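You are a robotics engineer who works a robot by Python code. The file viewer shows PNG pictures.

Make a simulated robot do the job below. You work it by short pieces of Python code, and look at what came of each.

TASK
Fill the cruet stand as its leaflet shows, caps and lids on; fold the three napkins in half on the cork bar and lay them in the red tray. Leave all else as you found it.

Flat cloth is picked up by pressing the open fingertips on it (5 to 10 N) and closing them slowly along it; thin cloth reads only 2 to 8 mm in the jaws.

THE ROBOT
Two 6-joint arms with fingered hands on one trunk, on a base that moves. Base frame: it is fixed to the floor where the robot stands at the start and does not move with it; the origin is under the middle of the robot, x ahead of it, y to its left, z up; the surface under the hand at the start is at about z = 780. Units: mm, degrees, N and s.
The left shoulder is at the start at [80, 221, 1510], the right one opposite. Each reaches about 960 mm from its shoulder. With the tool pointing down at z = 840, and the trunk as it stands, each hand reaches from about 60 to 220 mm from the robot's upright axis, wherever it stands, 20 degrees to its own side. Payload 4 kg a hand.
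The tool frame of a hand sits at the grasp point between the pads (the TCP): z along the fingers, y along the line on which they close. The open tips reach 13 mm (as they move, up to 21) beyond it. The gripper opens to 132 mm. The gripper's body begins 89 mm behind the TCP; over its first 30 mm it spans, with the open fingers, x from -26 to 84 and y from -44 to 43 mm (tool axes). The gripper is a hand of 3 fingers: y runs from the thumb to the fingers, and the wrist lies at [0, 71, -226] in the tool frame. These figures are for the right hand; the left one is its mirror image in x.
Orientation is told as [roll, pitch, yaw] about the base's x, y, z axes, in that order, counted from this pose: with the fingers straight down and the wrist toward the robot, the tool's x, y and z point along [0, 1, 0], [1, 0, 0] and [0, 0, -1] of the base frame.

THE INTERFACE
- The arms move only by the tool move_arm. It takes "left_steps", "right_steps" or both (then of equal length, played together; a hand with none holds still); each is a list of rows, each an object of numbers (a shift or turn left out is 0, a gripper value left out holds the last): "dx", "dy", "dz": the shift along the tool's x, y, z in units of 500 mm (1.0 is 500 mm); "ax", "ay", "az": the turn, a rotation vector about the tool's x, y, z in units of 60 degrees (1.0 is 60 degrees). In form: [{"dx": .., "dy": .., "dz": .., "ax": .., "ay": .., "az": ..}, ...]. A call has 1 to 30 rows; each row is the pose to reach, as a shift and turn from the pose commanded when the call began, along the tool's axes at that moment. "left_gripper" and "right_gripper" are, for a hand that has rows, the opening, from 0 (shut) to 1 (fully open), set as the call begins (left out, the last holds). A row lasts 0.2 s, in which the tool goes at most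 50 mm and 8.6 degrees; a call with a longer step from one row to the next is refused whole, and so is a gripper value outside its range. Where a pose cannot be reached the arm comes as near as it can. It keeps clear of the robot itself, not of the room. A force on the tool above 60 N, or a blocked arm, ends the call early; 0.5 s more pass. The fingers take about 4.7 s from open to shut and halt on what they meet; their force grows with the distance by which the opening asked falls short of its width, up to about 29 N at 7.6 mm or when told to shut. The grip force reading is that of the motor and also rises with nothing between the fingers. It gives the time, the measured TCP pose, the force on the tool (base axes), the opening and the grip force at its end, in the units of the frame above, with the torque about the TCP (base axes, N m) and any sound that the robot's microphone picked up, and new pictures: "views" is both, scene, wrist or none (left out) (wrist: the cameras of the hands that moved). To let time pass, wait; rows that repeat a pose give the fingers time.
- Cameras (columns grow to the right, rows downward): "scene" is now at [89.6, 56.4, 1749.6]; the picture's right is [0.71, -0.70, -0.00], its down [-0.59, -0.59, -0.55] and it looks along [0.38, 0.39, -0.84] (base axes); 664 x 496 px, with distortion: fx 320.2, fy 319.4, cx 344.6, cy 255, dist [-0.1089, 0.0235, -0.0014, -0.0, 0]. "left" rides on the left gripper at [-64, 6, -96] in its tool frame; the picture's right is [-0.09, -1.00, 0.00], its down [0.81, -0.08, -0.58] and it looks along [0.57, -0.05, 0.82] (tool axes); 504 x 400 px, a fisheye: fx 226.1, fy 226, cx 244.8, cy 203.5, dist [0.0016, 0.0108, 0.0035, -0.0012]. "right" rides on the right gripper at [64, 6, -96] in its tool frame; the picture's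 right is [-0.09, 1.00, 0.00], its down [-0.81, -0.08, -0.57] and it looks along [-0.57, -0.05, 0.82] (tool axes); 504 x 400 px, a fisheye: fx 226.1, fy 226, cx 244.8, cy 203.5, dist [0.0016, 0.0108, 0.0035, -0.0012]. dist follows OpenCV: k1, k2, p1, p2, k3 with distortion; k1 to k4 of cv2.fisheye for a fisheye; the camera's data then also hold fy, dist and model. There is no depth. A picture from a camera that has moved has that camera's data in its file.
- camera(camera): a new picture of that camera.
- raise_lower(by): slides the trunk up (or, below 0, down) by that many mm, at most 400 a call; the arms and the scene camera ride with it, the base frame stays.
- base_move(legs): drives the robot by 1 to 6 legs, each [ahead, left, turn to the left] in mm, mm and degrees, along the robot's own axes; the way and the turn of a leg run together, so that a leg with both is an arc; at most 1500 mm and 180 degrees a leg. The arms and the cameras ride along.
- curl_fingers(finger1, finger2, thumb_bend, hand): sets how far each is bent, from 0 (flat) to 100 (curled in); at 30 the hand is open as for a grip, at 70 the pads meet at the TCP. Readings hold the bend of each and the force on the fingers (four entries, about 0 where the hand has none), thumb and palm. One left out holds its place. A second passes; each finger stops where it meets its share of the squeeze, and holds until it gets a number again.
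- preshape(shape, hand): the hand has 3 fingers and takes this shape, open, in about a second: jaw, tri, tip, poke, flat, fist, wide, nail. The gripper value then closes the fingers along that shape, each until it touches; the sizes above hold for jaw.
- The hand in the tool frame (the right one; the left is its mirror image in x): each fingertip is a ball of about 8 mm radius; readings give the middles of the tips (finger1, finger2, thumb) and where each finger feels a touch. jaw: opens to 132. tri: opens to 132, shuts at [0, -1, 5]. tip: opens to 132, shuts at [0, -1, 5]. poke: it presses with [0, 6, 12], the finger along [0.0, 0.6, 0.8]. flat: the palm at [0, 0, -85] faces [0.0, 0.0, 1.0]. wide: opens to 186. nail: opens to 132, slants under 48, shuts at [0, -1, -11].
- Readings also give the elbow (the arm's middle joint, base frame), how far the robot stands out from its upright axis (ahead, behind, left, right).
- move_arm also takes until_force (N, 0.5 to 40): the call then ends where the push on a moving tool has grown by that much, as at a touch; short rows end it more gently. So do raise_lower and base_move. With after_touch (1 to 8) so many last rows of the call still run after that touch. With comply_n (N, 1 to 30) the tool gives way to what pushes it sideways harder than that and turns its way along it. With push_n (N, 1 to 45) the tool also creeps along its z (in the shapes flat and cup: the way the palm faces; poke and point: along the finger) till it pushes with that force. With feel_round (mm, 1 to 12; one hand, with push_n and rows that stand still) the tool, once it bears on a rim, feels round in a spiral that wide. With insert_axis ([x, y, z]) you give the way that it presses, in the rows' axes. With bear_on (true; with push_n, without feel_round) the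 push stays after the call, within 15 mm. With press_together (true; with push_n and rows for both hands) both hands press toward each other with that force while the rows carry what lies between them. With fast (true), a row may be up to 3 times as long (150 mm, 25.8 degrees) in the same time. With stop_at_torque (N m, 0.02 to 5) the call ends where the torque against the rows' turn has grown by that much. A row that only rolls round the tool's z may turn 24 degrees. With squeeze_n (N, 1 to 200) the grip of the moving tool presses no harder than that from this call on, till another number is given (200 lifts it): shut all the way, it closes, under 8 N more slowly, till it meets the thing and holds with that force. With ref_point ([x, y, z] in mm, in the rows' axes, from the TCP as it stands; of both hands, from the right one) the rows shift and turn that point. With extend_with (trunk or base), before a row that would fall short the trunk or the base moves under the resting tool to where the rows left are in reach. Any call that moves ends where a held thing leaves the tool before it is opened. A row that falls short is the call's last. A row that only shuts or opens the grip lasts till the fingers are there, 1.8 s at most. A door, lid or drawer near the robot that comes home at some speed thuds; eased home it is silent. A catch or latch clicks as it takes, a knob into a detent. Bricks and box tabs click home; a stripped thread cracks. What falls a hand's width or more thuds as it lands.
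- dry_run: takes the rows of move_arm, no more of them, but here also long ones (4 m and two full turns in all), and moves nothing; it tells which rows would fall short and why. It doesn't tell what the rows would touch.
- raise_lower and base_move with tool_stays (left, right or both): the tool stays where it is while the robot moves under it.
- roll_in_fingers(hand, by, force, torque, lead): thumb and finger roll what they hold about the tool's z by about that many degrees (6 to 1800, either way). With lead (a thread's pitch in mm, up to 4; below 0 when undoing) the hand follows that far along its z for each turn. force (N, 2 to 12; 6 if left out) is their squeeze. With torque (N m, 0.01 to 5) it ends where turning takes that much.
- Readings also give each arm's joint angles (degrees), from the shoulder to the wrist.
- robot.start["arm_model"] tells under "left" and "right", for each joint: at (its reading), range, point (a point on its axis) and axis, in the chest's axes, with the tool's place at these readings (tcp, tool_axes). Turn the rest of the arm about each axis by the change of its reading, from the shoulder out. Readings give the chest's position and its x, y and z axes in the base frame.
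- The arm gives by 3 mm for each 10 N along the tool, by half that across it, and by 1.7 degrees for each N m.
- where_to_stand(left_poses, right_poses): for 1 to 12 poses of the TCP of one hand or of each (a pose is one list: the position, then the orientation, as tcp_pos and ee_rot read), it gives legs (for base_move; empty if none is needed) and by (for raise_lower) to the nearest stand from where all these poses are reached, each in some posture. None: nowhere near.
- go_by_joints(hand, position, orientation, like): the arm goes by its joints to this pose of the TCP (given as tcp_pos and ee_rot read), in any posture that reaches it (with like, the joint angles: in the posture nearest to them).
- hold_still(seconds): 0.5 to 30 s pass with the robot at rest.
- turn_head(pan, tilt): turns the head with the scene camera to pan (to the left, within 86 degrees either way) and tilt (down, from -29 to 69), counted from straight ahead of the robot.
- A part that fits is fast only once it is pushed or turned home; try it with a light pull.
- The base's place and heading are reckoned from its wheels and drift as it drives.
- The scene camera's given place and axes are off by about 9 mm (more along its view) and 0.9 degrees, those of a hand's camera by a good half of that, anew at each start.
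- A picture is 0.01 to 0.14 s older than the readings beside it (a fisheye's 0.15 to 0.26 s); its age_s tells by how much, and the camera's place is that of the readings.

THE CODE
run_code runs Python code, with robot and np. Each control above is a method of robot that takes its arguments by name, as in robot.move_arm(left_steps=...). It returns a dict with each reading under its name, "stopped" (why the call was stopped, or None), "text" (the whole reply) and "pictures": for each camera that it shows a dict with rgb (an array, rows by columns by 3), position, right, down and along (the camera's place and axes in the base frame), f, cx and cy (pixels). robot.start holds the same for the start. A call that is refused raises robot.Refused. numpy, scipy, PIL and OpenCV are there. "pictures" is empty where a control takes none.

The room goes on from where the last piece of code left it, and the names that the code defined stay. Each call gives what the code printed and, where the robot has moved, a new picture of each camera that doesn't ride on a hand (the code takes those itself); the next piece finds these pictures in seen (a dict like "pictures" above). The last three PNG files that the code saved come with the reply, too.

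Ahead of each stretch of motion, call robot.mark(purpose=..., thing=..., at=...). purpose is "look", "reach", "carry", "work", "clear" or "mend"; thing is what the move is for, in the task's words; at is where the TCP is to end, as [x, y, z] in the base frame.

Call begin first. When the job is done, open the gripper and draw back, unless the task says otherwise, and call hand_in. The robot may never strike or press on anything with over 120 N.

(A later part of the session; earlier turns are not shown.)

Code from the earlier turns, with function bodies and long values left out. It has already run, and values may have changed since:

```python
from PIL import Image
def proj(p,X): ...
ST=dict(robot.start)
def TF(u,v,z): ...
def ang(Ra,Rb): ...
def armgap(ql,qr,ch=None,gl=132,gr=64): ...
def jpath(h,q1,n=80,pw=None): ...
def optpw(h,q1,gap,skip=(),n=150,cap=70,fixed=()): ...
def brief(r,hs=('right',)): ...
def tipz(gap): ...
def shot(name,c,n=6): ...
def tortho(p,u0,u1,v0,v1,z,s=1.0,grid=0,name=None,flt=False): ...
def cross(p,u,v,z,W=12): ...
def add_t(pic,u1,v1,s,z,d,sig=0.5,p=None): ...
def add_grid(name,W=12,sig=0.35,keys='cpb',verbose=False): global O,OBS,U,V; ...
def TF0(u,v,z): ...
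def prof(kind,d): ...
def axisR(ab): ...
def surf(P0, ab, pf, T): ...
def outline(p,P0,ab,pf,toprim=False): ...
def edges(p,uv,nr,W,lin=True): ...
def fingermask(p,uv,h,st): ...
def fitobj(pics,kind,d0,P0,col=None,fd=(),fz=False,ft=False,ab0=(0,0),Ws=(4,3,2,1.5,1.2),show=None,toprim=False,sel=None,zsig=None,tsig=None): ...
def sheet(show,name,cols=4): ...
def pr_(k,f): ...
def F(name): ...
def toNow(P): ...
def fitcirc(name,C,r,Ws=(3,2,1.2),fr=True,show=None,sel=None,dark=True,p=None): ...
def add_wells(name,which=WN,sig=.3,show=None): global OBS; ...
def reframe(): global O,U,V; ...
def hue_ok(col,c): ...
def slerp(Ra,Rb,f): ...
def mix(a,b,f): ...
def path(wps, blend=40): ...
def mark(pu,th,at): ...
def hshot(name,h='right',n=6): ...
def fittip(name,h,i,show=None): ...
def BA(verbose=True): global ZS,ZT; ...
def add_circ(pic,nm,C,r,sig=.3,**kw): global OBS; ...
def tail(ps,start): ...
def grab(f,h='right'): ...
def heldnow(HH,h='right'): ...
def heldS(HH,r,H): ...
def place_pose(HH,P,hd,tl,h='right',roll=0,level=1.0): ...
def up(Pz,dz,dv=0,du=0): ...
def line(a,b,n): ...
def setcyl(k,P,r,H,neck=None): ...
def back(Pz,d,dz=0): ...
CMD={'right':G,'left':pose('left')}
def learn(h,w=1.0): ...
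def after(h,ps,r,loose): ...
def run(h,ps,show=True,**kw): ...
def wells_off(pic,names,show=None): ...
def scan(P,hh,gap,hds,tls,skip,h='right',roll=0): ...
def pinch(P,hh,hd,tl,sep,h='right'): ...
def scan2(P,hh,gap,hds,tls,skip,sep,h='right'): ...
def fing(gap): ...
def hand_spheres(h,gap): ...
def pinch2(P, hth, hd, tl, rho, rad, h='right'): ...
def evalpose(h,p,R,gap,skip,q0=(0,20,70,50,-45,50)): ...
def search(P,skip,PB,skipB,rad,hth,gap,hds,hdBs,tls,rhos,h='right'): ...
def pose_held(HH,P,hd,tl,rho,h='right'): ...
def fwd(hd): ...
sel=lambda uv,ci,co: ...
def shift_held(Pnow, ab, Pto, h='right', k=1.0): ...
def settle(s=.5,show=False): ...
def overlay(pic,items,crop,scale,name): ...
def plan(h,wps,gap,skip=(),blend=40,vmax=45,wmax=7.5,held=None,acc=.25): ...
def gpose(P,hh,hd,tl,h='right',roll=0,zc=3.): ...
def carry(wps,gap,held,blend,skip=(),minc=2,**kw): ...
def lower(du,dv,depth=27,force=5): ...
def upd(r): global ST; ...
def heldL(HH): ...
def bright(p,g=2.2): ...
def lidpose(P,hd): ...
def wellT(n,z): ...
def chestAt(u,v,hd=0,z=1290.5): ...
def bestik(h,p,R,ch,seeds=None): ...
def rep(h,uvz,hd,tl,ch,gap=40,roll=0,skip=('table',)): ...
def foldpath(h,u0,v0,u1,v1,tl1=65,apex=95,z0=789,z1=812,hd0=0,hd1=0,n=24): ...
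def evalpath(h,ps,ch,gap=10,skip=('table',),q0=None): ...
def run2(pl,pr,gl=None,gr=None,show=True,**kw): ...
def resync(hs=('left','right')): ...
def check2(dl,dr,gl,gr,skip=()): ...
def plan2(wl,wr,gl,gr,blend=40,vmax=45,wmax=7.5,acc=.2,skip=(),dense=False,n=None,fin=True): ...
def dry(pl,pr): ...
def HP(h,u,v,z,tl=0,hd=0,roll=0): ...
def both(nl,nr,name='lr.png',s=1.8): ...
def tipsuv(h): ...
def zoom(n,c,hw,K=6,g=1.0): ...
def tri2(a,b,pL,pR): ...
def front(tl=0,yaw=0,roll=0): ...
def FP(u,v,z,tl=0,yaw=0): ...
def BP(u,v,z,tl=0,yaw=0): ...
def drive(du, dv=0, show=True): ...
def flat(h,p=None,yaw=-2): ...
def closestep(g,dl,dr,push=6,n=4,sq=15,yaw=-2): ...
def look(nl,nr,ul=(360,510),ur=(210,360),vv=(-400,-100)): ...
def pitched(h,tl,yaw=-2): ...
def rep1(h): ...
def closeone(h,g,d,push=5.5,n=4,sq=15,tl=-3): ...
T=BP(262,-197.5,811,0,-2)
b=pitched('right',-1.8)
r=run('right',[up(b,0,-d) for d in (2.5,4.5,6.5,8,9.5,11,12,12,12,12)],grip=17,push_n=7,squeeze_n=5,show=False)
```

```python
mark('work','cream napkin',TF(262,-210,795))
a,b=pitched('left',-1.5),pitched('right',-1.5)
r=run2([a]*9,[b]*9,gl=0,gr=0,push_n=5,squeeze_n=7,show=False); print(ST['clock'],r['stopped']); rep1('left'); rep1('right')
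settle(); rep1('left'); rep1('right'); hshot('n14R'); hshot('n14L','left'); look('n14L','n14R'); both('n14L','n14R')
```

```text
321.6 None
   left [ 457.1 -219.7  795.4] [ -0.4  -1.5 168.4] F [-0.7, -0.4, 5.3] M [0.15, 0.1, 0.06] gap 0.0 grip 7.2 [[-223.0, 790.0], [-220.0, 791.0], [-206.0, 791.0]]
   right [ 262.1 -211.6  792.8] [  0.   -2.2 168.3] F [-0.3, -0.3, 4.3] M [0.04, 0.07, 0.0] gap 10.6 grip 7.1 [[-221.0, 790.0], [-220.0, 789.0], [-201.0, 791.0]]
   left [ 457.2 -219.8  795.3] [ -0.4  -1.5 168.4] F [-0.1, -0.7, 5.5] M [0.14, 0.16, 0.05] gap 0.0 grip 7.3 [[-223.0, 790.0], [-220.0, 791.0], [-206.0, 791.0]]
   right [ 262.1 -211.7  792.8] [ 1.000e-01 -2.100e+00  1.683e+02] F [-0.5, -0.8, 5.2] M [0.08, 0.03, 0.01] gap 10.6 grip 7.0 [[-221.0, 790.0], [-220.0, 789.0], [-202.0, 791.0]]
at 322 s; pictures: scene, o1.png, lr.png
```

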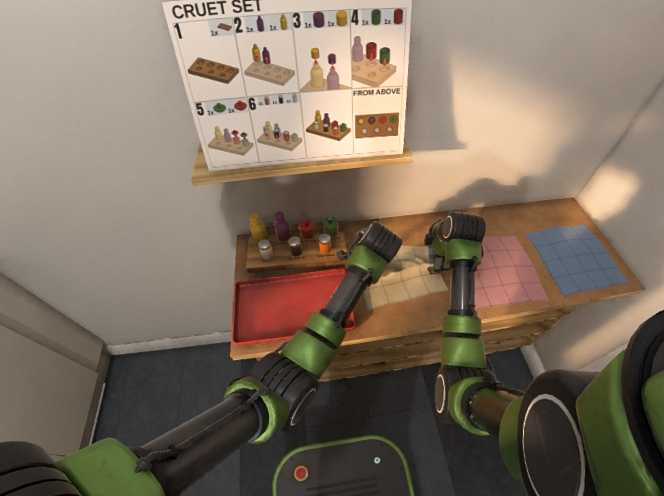

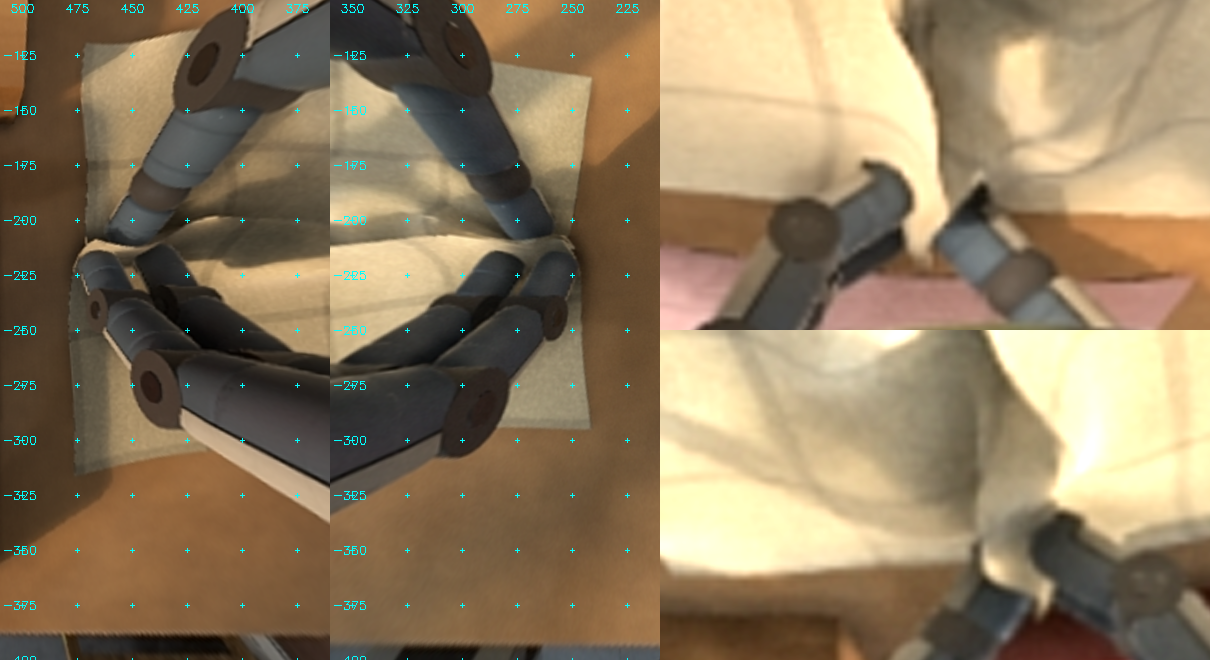

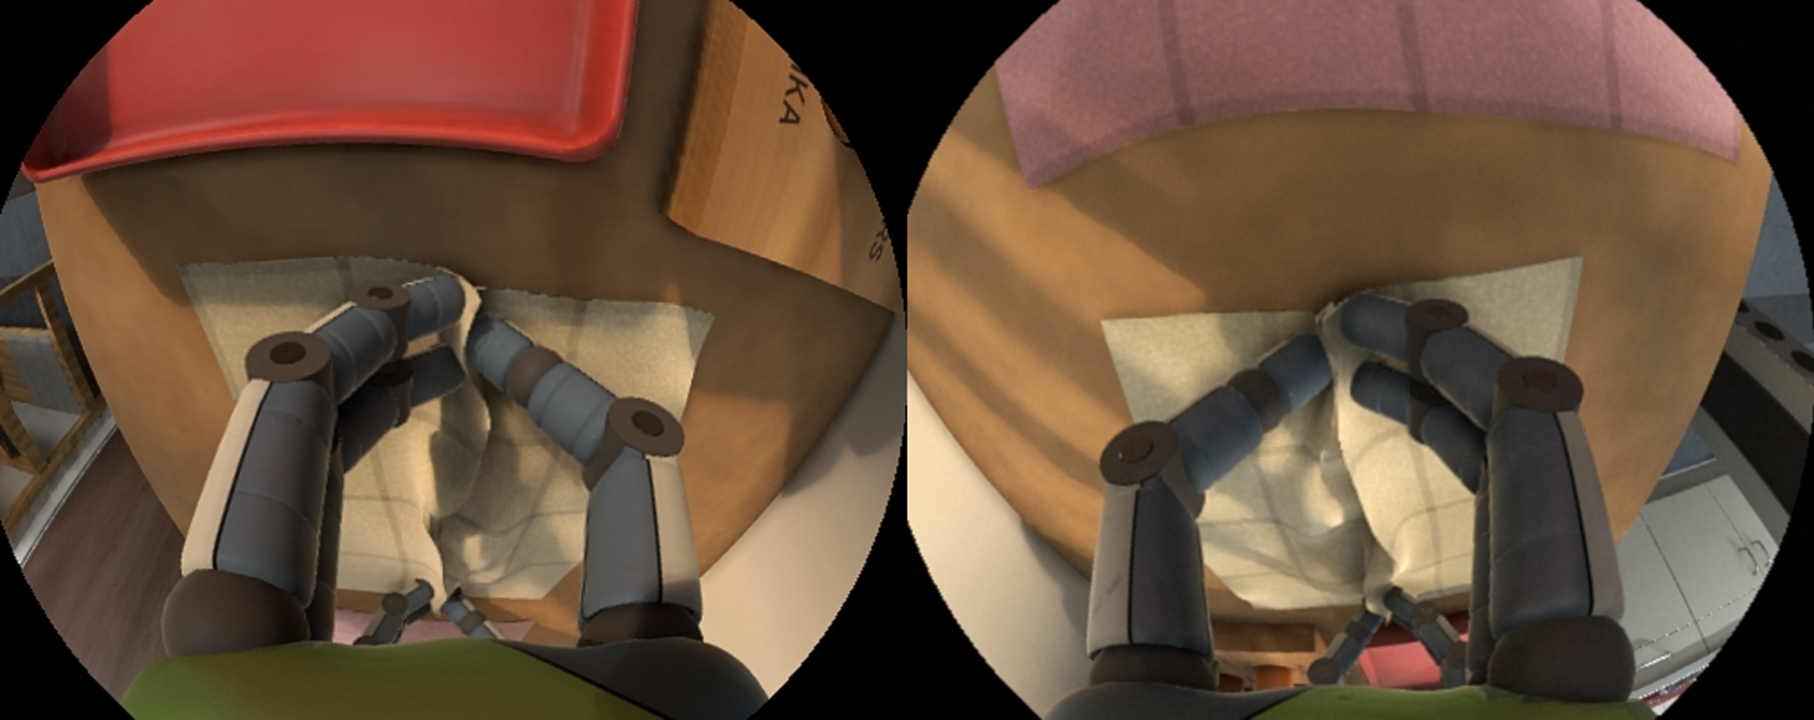

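```python
resync()
mark('work','cream napkin',TF(262,-215,875))
pl,pr=plan2([BP(457,-218,830,1,-2),BP(457,-220,892,8,-2)],[BP(262,-211,825,1,-2),BP(262,-218,877,8,-2)],5,5,blend=20,vmax=11,acc=.3,skip=('table',))
r=run2(pl,pr,show=False); print(ST['clock'],r['stopped']); settle(); rep1('left'); rep1('right')
hshot('n15R'); hshot('n15L','left'); both('n15L','n15R'); shot('S3b','scene',8)
def szoom(n,P,hw=(70,50),K=7,g=1.2): return zoom(n,proj(F(n),np.array(P)[None])[0],hw,K,g)
Image.fromarray(szoom('S3b',TF(360,-230,820))).save('z1.png')
```

```text
left 12 rows; ik err 0.0 clear [('tray', 36), ('stand', 43), ('pap', 81), ('shelf', 88)] q end [-43.0, 30.0, 87.0, -30.0, -79.0, -143.0] min|j6| 72.0 margin 29 max dq 1.6
right 12 rows; ik err 0.0 clear [('shelf', 123), ('leaf', 151), ('wall', 156), ('tray', 214)] q end [17.0, 11.0, 113.0, 12.0, -78.0, 167.0] min|j6| 74.0 margin 5 max dq 1.5
 arm gap 79.9
 rows 13
325.0 None
   left [ 457.6 -219.1  889.1] [  0.5   8.2 168.5] F [0.9, -1.0, -1.3] M [0.11, 0.05, 0.0] gap 0.0 grip 6.6 [[-220.0, 883.0], [-220.0, 885.0], [-207.0, 886.0]]
   right [ 261.9 -217.1  874.7] [1.000e-01 8.000e+00 1.684e+02] F [0.3, 0.0, -0.1] M [0.04, 0.01, 0.0] gap 6.9 grip 7.2 [[-225.0, 869.0], [-224.0, 869.0], [-210.0, 874.0]]
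at 326 s; pictures: scene, lr.png, z1.png
```

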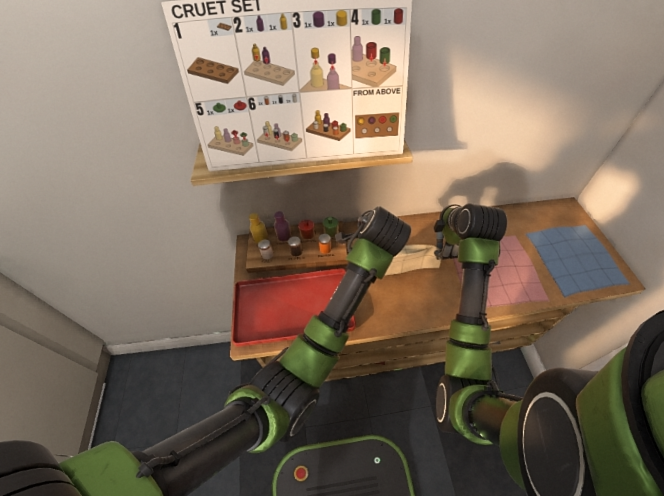

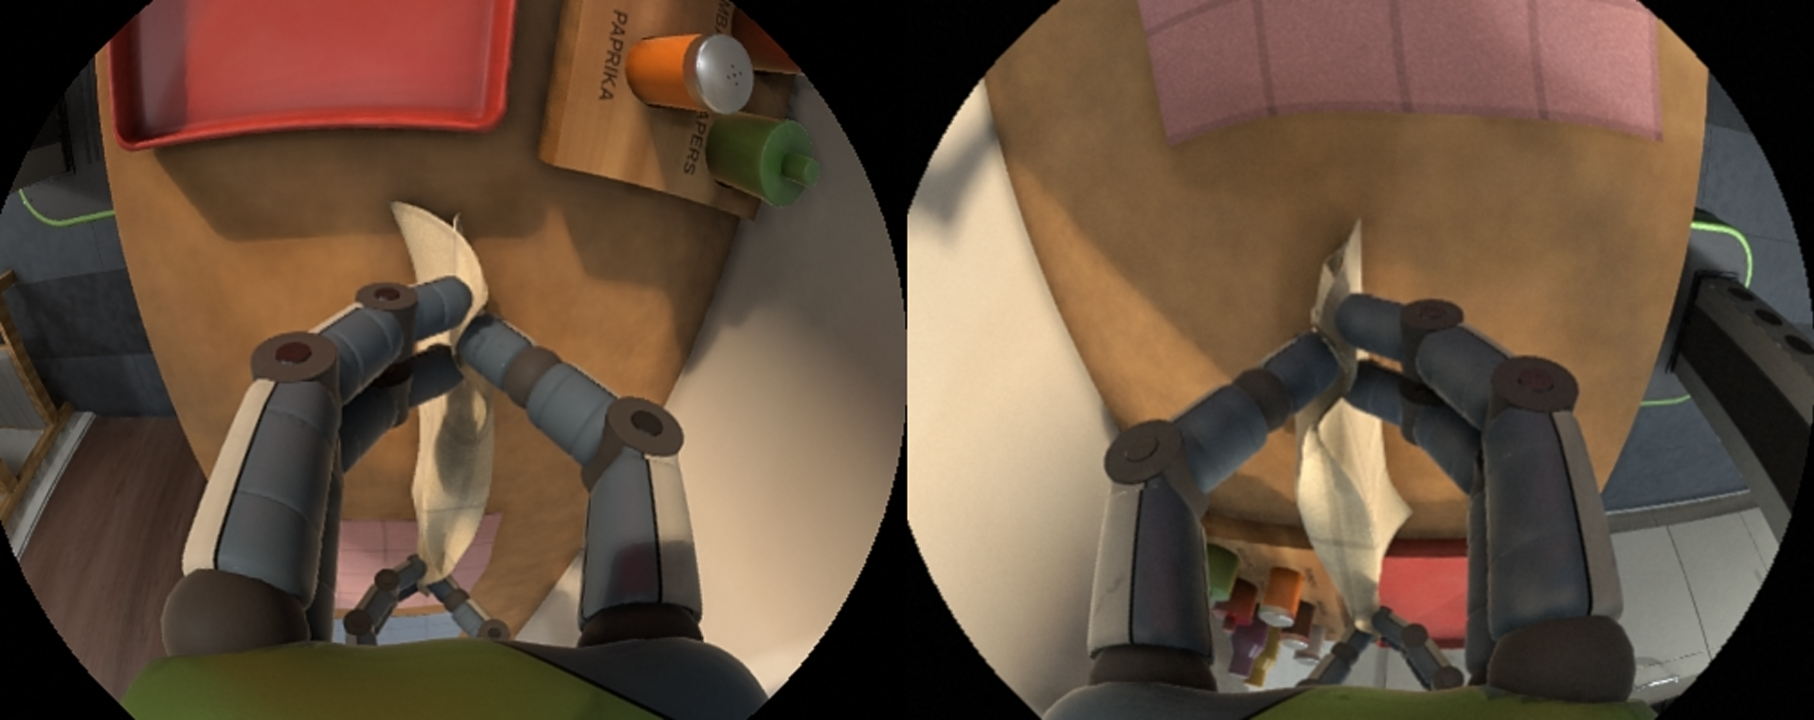

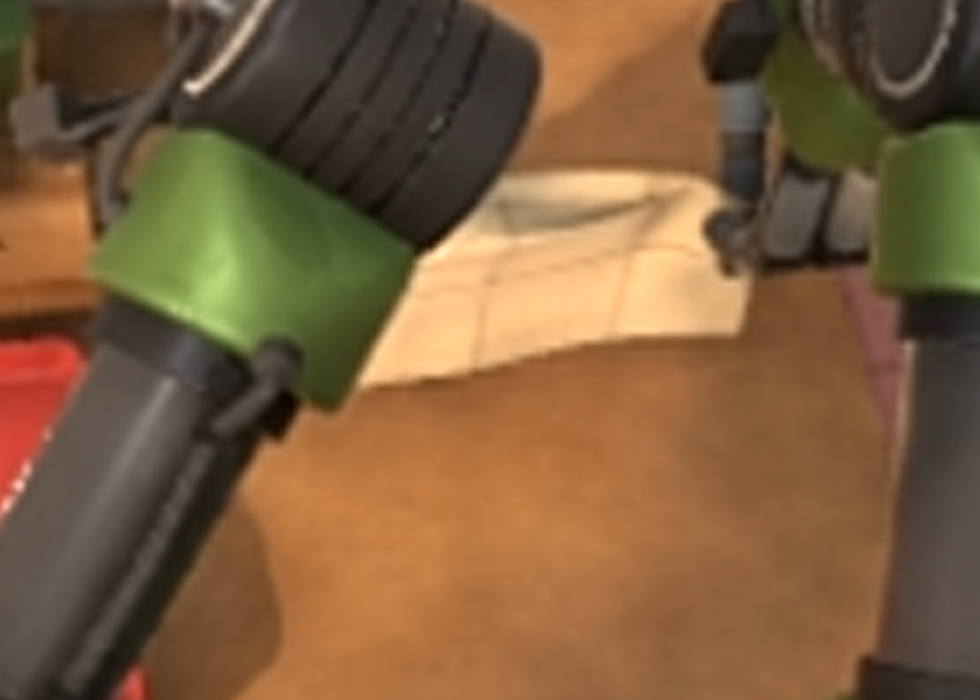

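```python
mark('work','cream napkin',TF(262,-320,805))
pl,pr=plan2([BP(457.5,-245,870,15,-2),BP(457.5,-315,820,30,-2),BP(457.5,-335,807,35,-2)],[BP(262,-243,854,15,-2),BP(262,-303,815,30,-2),BP(262,-321,807,35,-2)],5,5,blend=25,vmax=13,acc=.2)
dry(pl,pr)
r=run2(pl,pr,show=False); print(ST['clock'],r['stopped']); settle(); rep1('left'); rep1('right')
hshot('n16R'); hshot('n16L','left'); both('n16L','n16R'); shot('S3c','scene',8)
Image.fromarray(szoom('S3c',TF(360,-270,790))).save('z1.png'); look('n16L','n16R')
```

```text
left 17 rows; ik err 0.0 clear [('table', 10), ('tray', 35), ('shelf', 89), ('stand', 95)] q end [-62.0, 5.0, 96.0, -67.0, -65.0, -111.0] min|j6| 65.0 margin 29 max dq 3.1
right 17 rows; ik err 0.0 clear [('table', 10), ('shelf', 124), ('leaf', 151), ('wall', 170)] q end [30.0, -22.0, 122.0, 48.0, -38.0, 131.0] min|j6| 38.0 margin 5 max dq 5.7
 arm gap 71.6
 rows 15
every row is in reach
left fingertips at the last pose, as now bent (base frame): [[445.0, 399.0, 799.0], [439.0, 376.0, 802.0], [452.0, 385.0, 809.0]]
right fingertips at the last pose, as now bent (base frame): [[414.0, 182.0, 798.0], [420.0, 205.0, 799.0], [428.0, 191.0, 809.0]]
329.0 None
   left [ 457.4 -334.4  805.2] [1.000e-01 3.510e+01 1.682e+02] F [1.8, -2.3, -1.0] M [0.2, 0.02, 0.2] gap 0.0 grip 7.5 [[-331.0, 800.0], [-334.0, 801.0], [-322.0, 808.0]]
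   right [ 261.9 -320.8  806.2] [  0.  35. 168.] F [0.2, -0.6, -0.6] M [0.07, -0.08, 0.06] gap 7.0 grip 7.1 [[-325.0, 799.0], [-324.0, 800.0], [-314.0, 809.0]]
at 329 s; pictures: scene, lr.png, z1.png, o1.png
```

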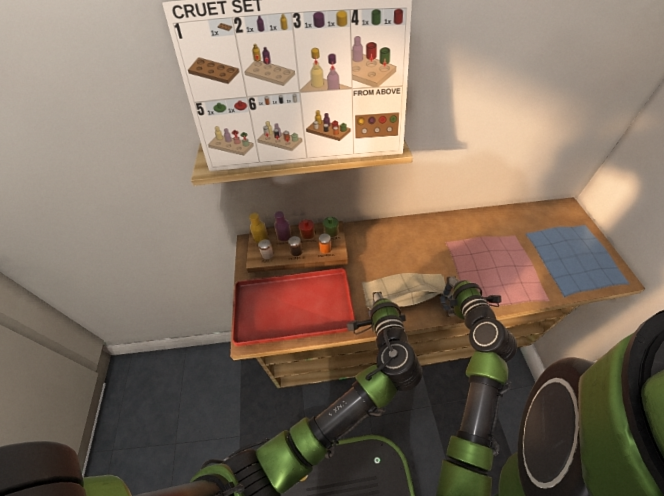

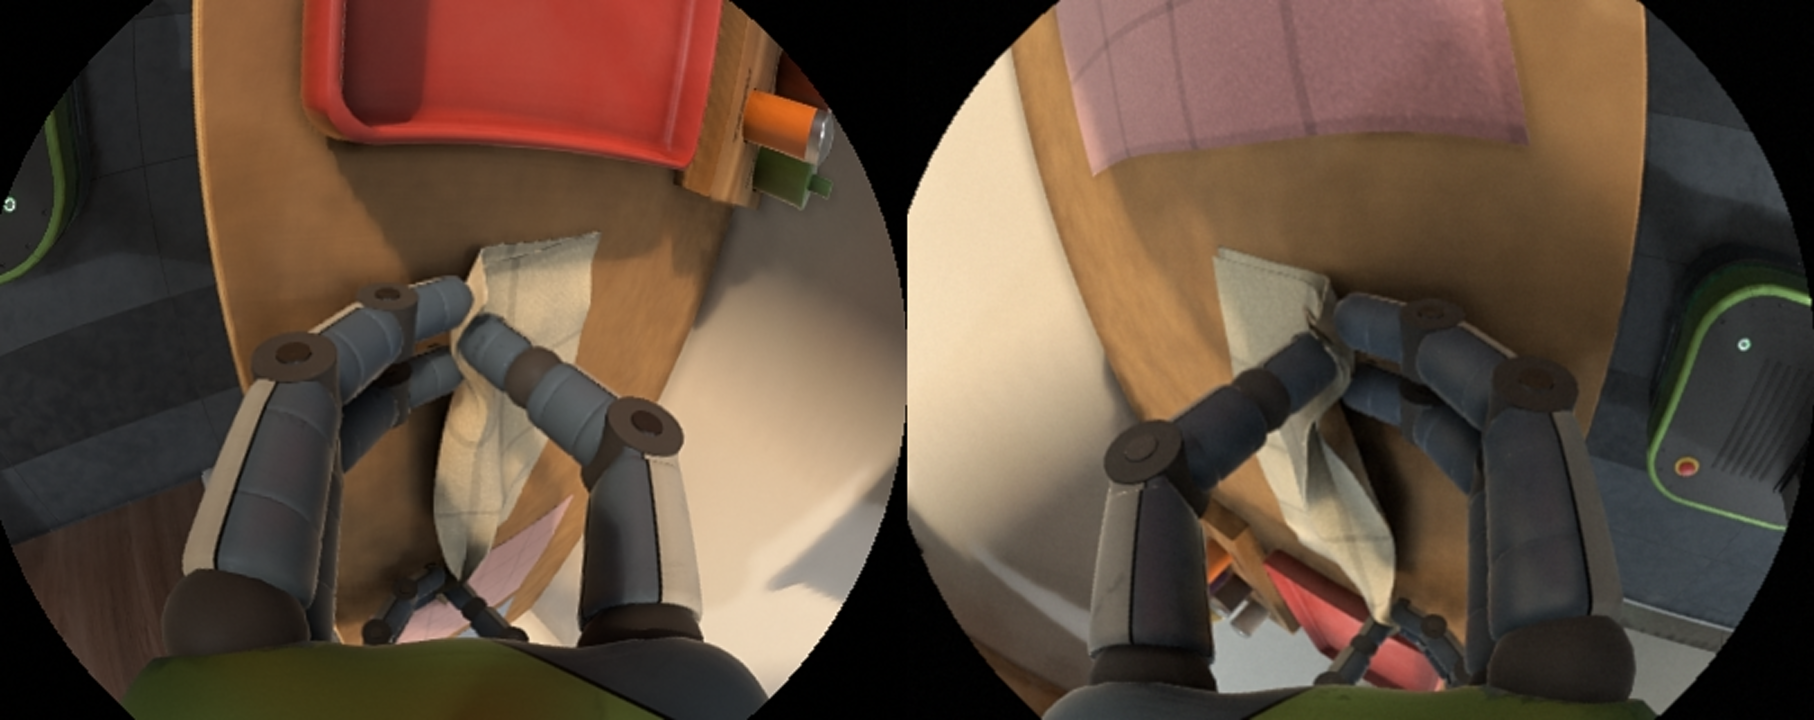

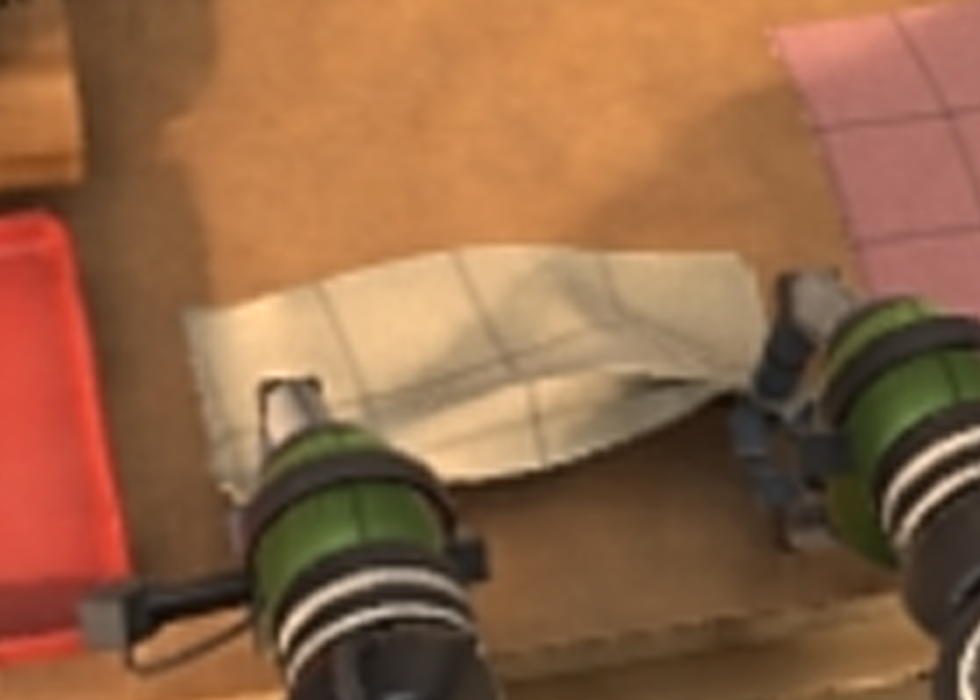

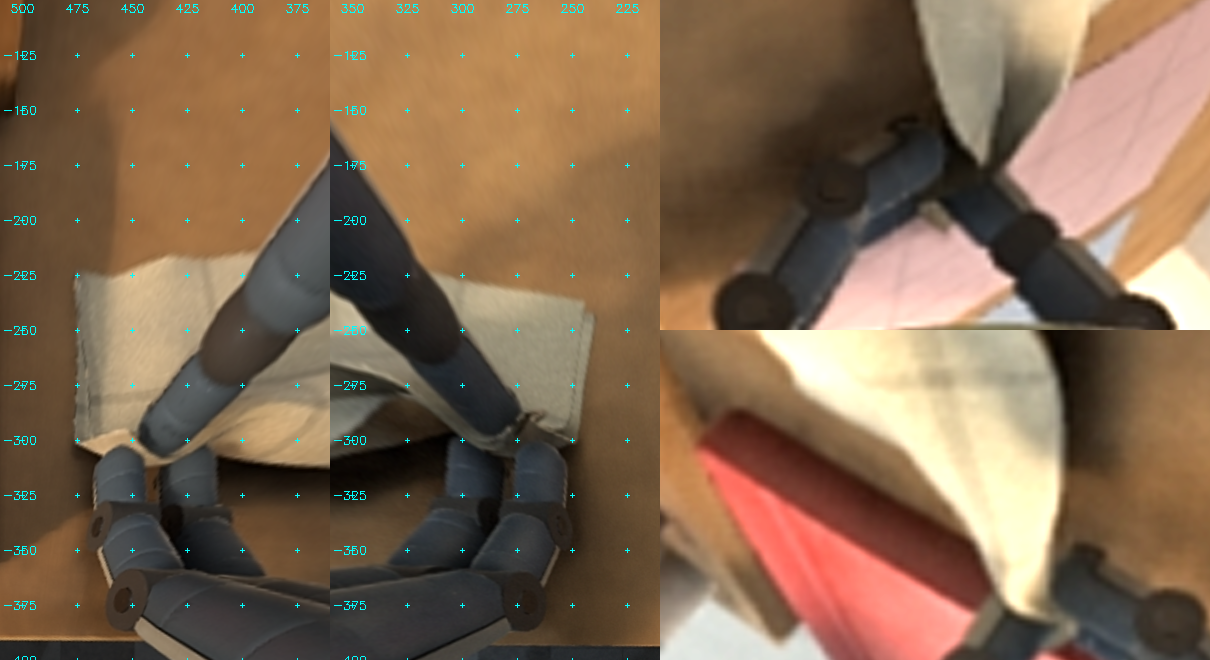

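```python
mark('clear','cream napkin',TF(262,-345,845))
a,b=CMD['left'],CMD['right']
r=run2([up(a,1.5),up(a,3),up(a,4)],[up(b,1.5),up(b,3),up(b,4)],gl=24,gr=28,show=False); rep1('left'); rep1('right')
a,b=CMD['left'],CMD['right']
r=run2([back(a,d) for d in(8,20,32,40,42)],[back(b,d) for d in(8,20,32,40,42)],show=False); settle(); rep1('left'); rep1('right')
hshot('n17R'); hshot('n17L','left'); both('n17L','n17R'); shot('S3d','scene',10)
Image.fromarray(szoom('S3d',TF(360,-270,790))).save('z1.png')
a=tortho(F('n17L'),210,510,-400,-190,783,3,25); b=tortho(F('n17R'),210,510,-400,-190,783,3,25)
Image.fromarray(np.hstack([a,b])).save('o1.png')
```

```text
left [ 457.8 -334.5  809.6] [  0.2  35.1 168.3] F [1.9, -2.3, -1.6] M [0.22, -0.04, 0.22] gap 25.1 grip 0.1 [[-347.0, 794.0], [-349.0, 794.0], [-314.0, 818.0]]
   right [ 262.1 -320.9  810.1] [  0.   34.9 168. ] F [-0.5, -1.7, -1.0] M [0.15, -0.19, 0.17] gap 27.3 grip 0.0 [[-337.0, 794.0], [-335.0, 793.0], [-300.0, 821.0]]
   left [ 458.3 -358.6  843.8] [1.000e-01 3.510e+01 1.682e+02] F [1.8, -3.0, -1.3] M [0.32, 0.0, 0.3] gap 25.3 grip 0.2 [[-371.0, 828.0], [-373.0, 828.0], [-338.0, 852.0]]
   right [ 262.4 -342.7  841.8] [  0.   35.  168.5] F [-0.1, -0.8, -1.6] M [0.03, -0.22, 0.06] gap 27.4 grip 0.1 [[-358.0, 826.0], [-357.0, 825.0], [-322.0, 852.0]]
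at 332 s; pictures: scene, lr.png, z1.png, o1.png
```

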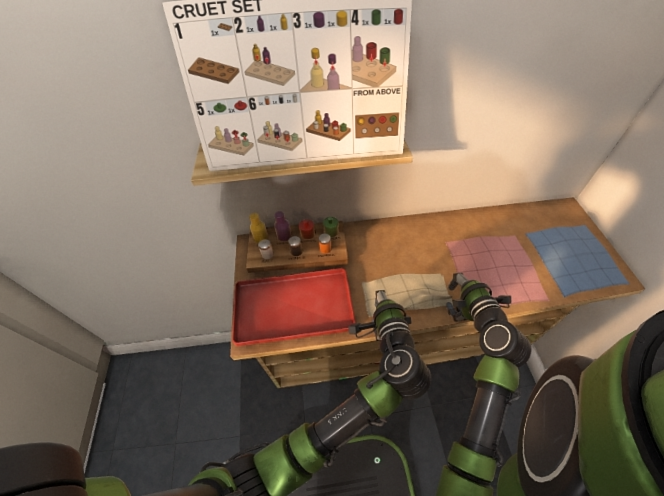

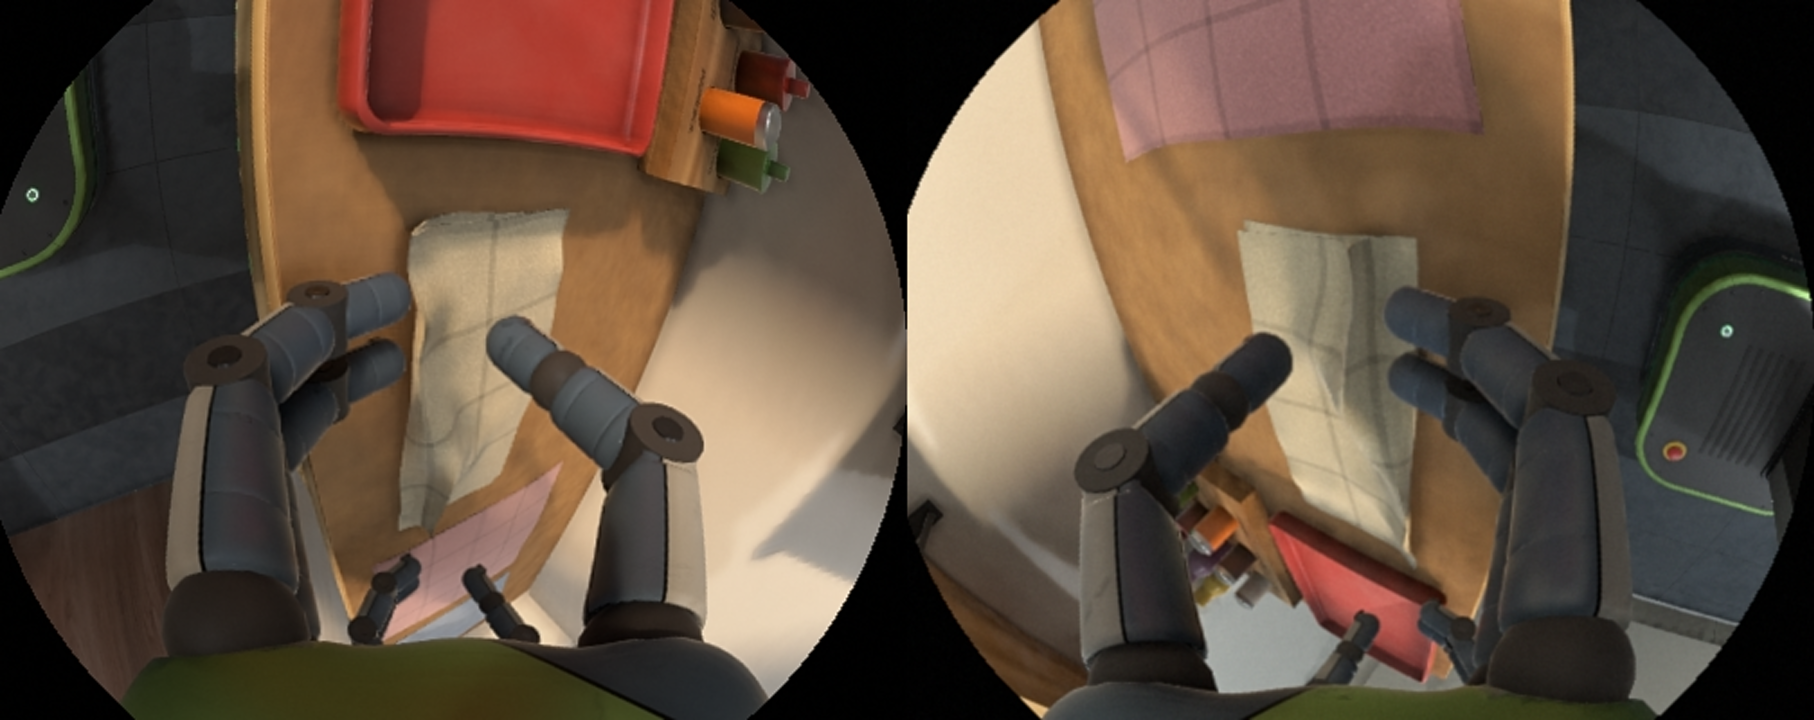

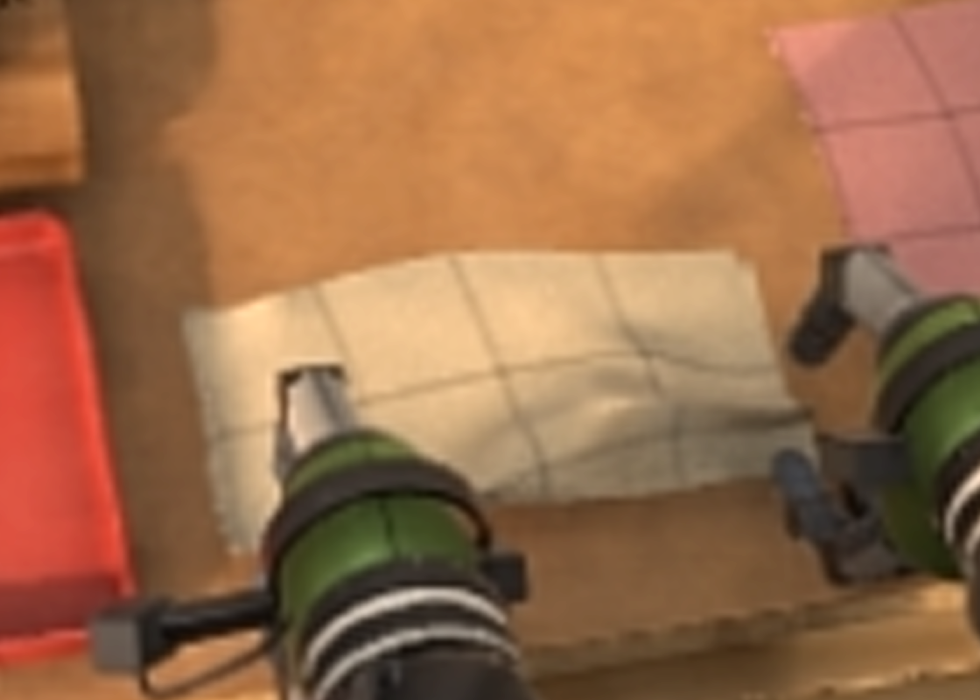

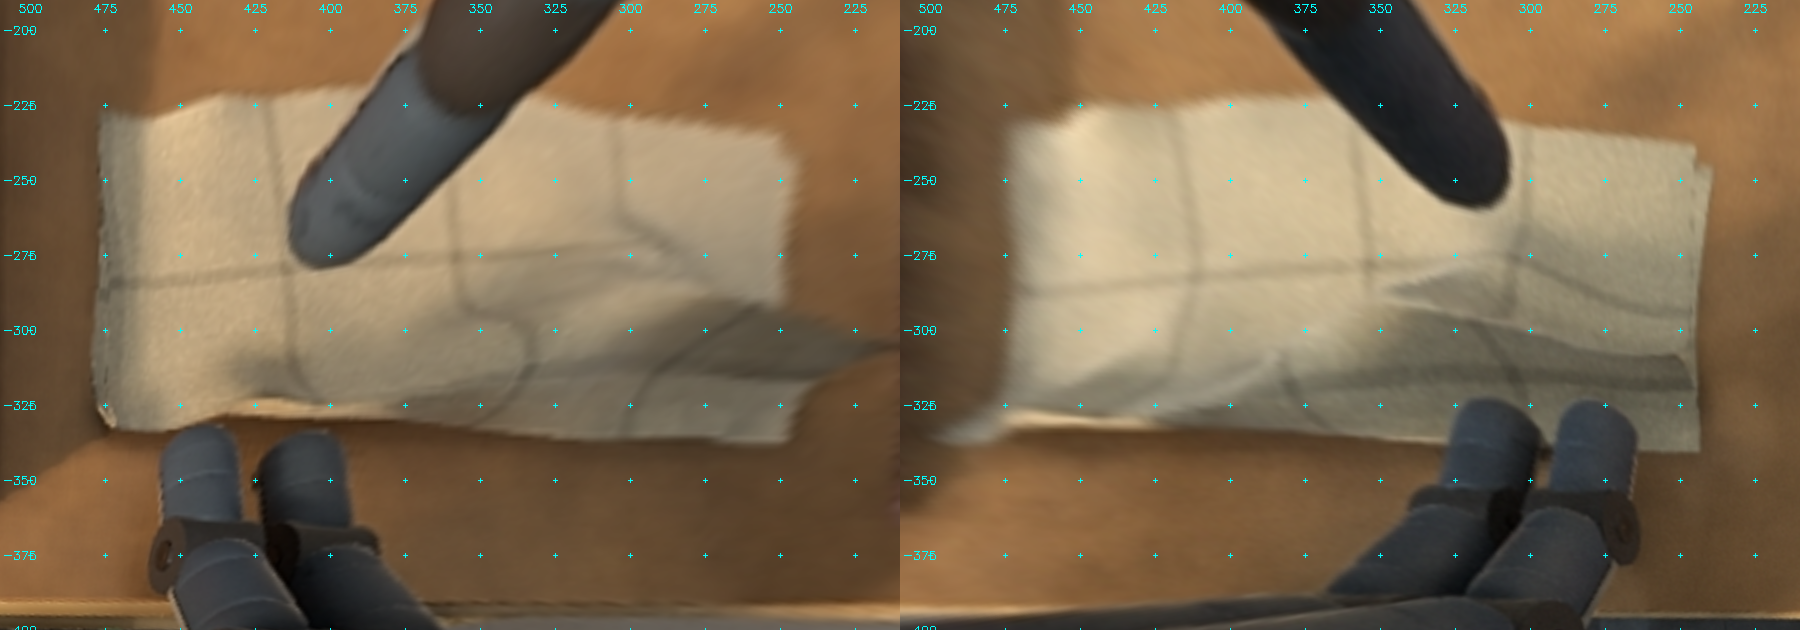

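```python
def tipoff(tl,gap):
    # (v,z) of finger and thumb tip middles from the TCP, thumb toward the wall
    t=np.radians(tl); y=gap/2+8; return np.array([-y*np.cos(t)+5*np.sin(t),-y*np.sin(t)-5*np.cos(t)]),np.array([y*np.cos(t)+4*np.sin(t),y*np.sin(t)-4*np.cos(t)])
def FPOS(u,vf,zf,tl,gap,yaw=-2):
    o=tipoff(tl,gap)[0]; return BP(u,vf-o[0],zf-o[1],tl,yaw)
mark('reach','cream napkin',TF(264,-312,807))
pl,pr=plan2([FPOS(456,-357,790,33,36),FPOS(456,-332,789.5,33,36)],[FPOS(264,-358,788.3,33,36),FPOS(264,-329,788,33,36)],36,36,blend=6,vmax=9,acc=.2,skip=('table',))
r=run2(pl,pr,gl=36,gr=36,show=False); print(r['stopped']); settle(); rep1('left'); rep1('right')
hshot('n18R'); hshot('n18L','left'); both('n18L','n18R'); look('n18L','n18R')
```

```text
left 9 rows; ik err 0.0 clear [('tray', 35), ('stand', 128), ('pap', 180), ('gjar', 222)] q end [-59.0, 8.0, 94.0, -64.0, -63.0, -114.0] min|j6| 63.0 margin 42 max dq 1.4
right 9 rows; ik err 0.0 clear [('tray', 226), ('stand', 260), ('shelf', 275), ('wall', 279)] q end [28.0, -19.0, 121.0, 42.0, -39.0, 137.0] min|j6| 39.0 margin 17 max dq 1.4
 arm gap 65.3
 rows 10
None
   left [ 456.3 -313.6  807.5] [  0.   33.3 168.3] F [1.3, -2.3, -1.7] M [0.24, -0.09, 0.25] gap 36.8 grip 0.1 [[-333.0, 789.0], [-333.0, 789.0], [-289.0, 819.0]]
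   right [ 263.7 -310.   806.2] [ -0.3  33.  168.3] F [-4.1, -0.5, 5.9] M [0.1, 0.1, 0.07] gap 36.3 grip 0.0 [[-329.0, 788.0], [-328.0, 788.0], [-286.0, 818.0]]
at 335 s; pictures: scene, lr.png, o1.png
```

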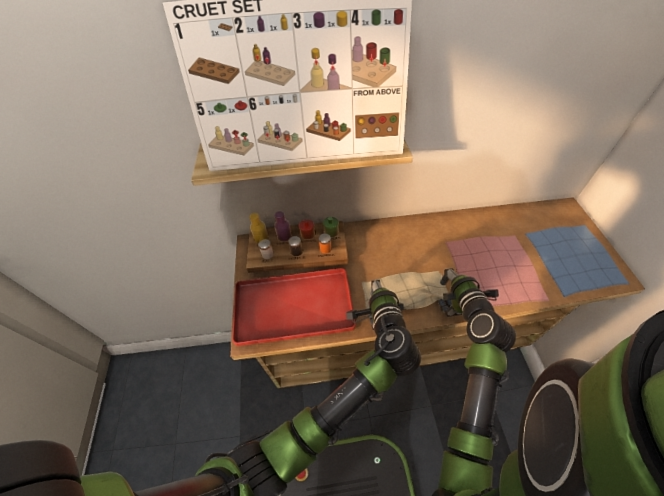

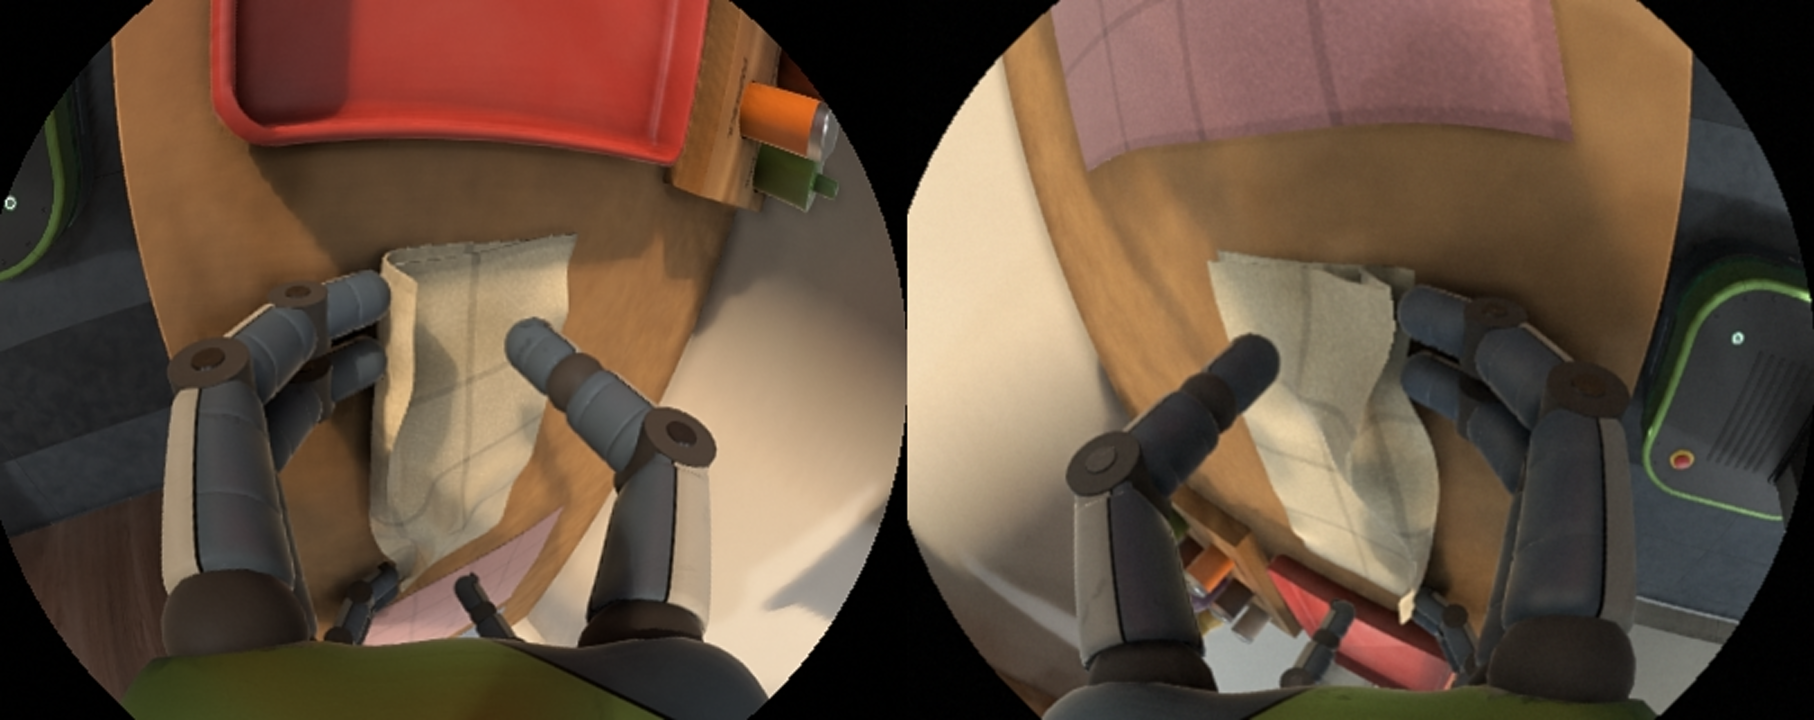

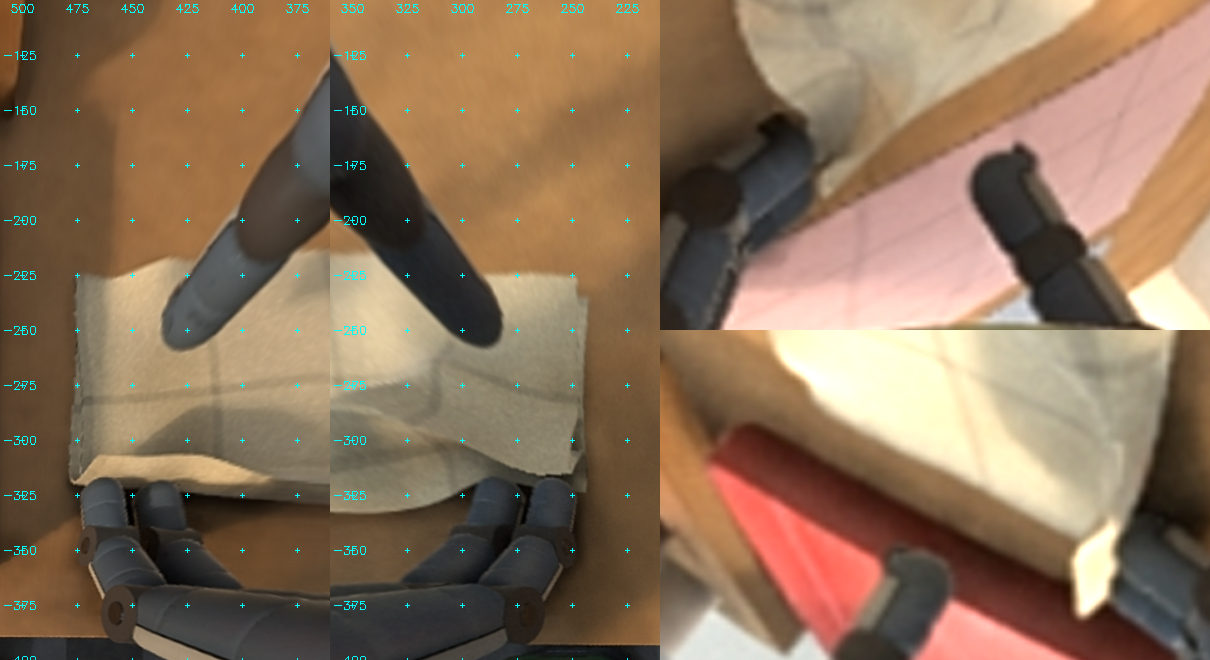

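```python
pl,pr=plan2([FPOS(456,-333,791,18,24),FPOS(456,-333,791.5,5,24)],[FPOS(264,-329,790.3,18,24),FPOS(264,-329,790.6,5,24)],24,24,blend=3,vmax=9,wmax=6,acc=.2,skip=('table',))
r=run2(pl,pr,gl=24,gr=24,show=False); print(r['stopped']); rep1('left'); rep1('right')
settle(); hshot('n19R'); hshot('n19L','left'); both('n19L','n19R'); look('n19L','n19R'); rep1('left'); rep1('right')
```

```text
left 13 rows; ik err 0.0 clear [('tray', 35), ('stand', 113), ('pap', 162), ('gjar', 202)] q end [-50.0, 18.0, 91.0, -32.0, -77.0, -134.0] min|j6| 63.0 margin 38 max dq 3.1
right 13 rows; ik err 0.0 clear [('tray', 226), ('shelf', 227), ('leaf', 251), ('stand', 252)] q end [21.0, -4.0, 118.0, 14.0, -71.0, 161.0] min|j6| 39.0 margin 11 max dq 4.1
 arm gap 78.1
 rows 8
None
   left [ 456.1 -313.5  797.4] [-1.000e-01  5.100e+00  1.684e+02] F [1.1, -0.7, -1.3] M [0.1, 0.07, 0.03] gap 22.5 grip 0.1 [[-333.0, 790.0], [-333.0, 790.0], [-292.0, 796.0]]
   right [ 264.  -307.2  795.7] [1.000e-01 5.200e+00 1.683e+02] F [1.5, -0.3, 3.6] M [-0.04, -0.05, -0.02] gap 23.9 grip 0.1 [[-327.0, 788.0], [-326.0, 789.0], [-286.0, 793.0]]
   left [ 456.2 -313.5  797.4] [-1.000e-01  5.100e+00  1.684e+02] F [1.3, -0.6, -1.3] M [0.09, 0.1, 0.02] gap 22.5 grip 0.0 [[-333.0, 790.0], [-333.0, 790.0], [-292.0, 796.0]]
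   right [ 264.1 -307.1  795.8] [1.000e-01 5.200e+00 1.683e+02] F [1.4, -0.1, 3.6] M [-0.05, -0.09, -0.02] gap 24.4 grip 0.1 [[-327.0, 789.0], [-326.0, 789.0], [-286.0, 793.0]]
at 338 s; pictures: scene, lr.png, o1.png
```

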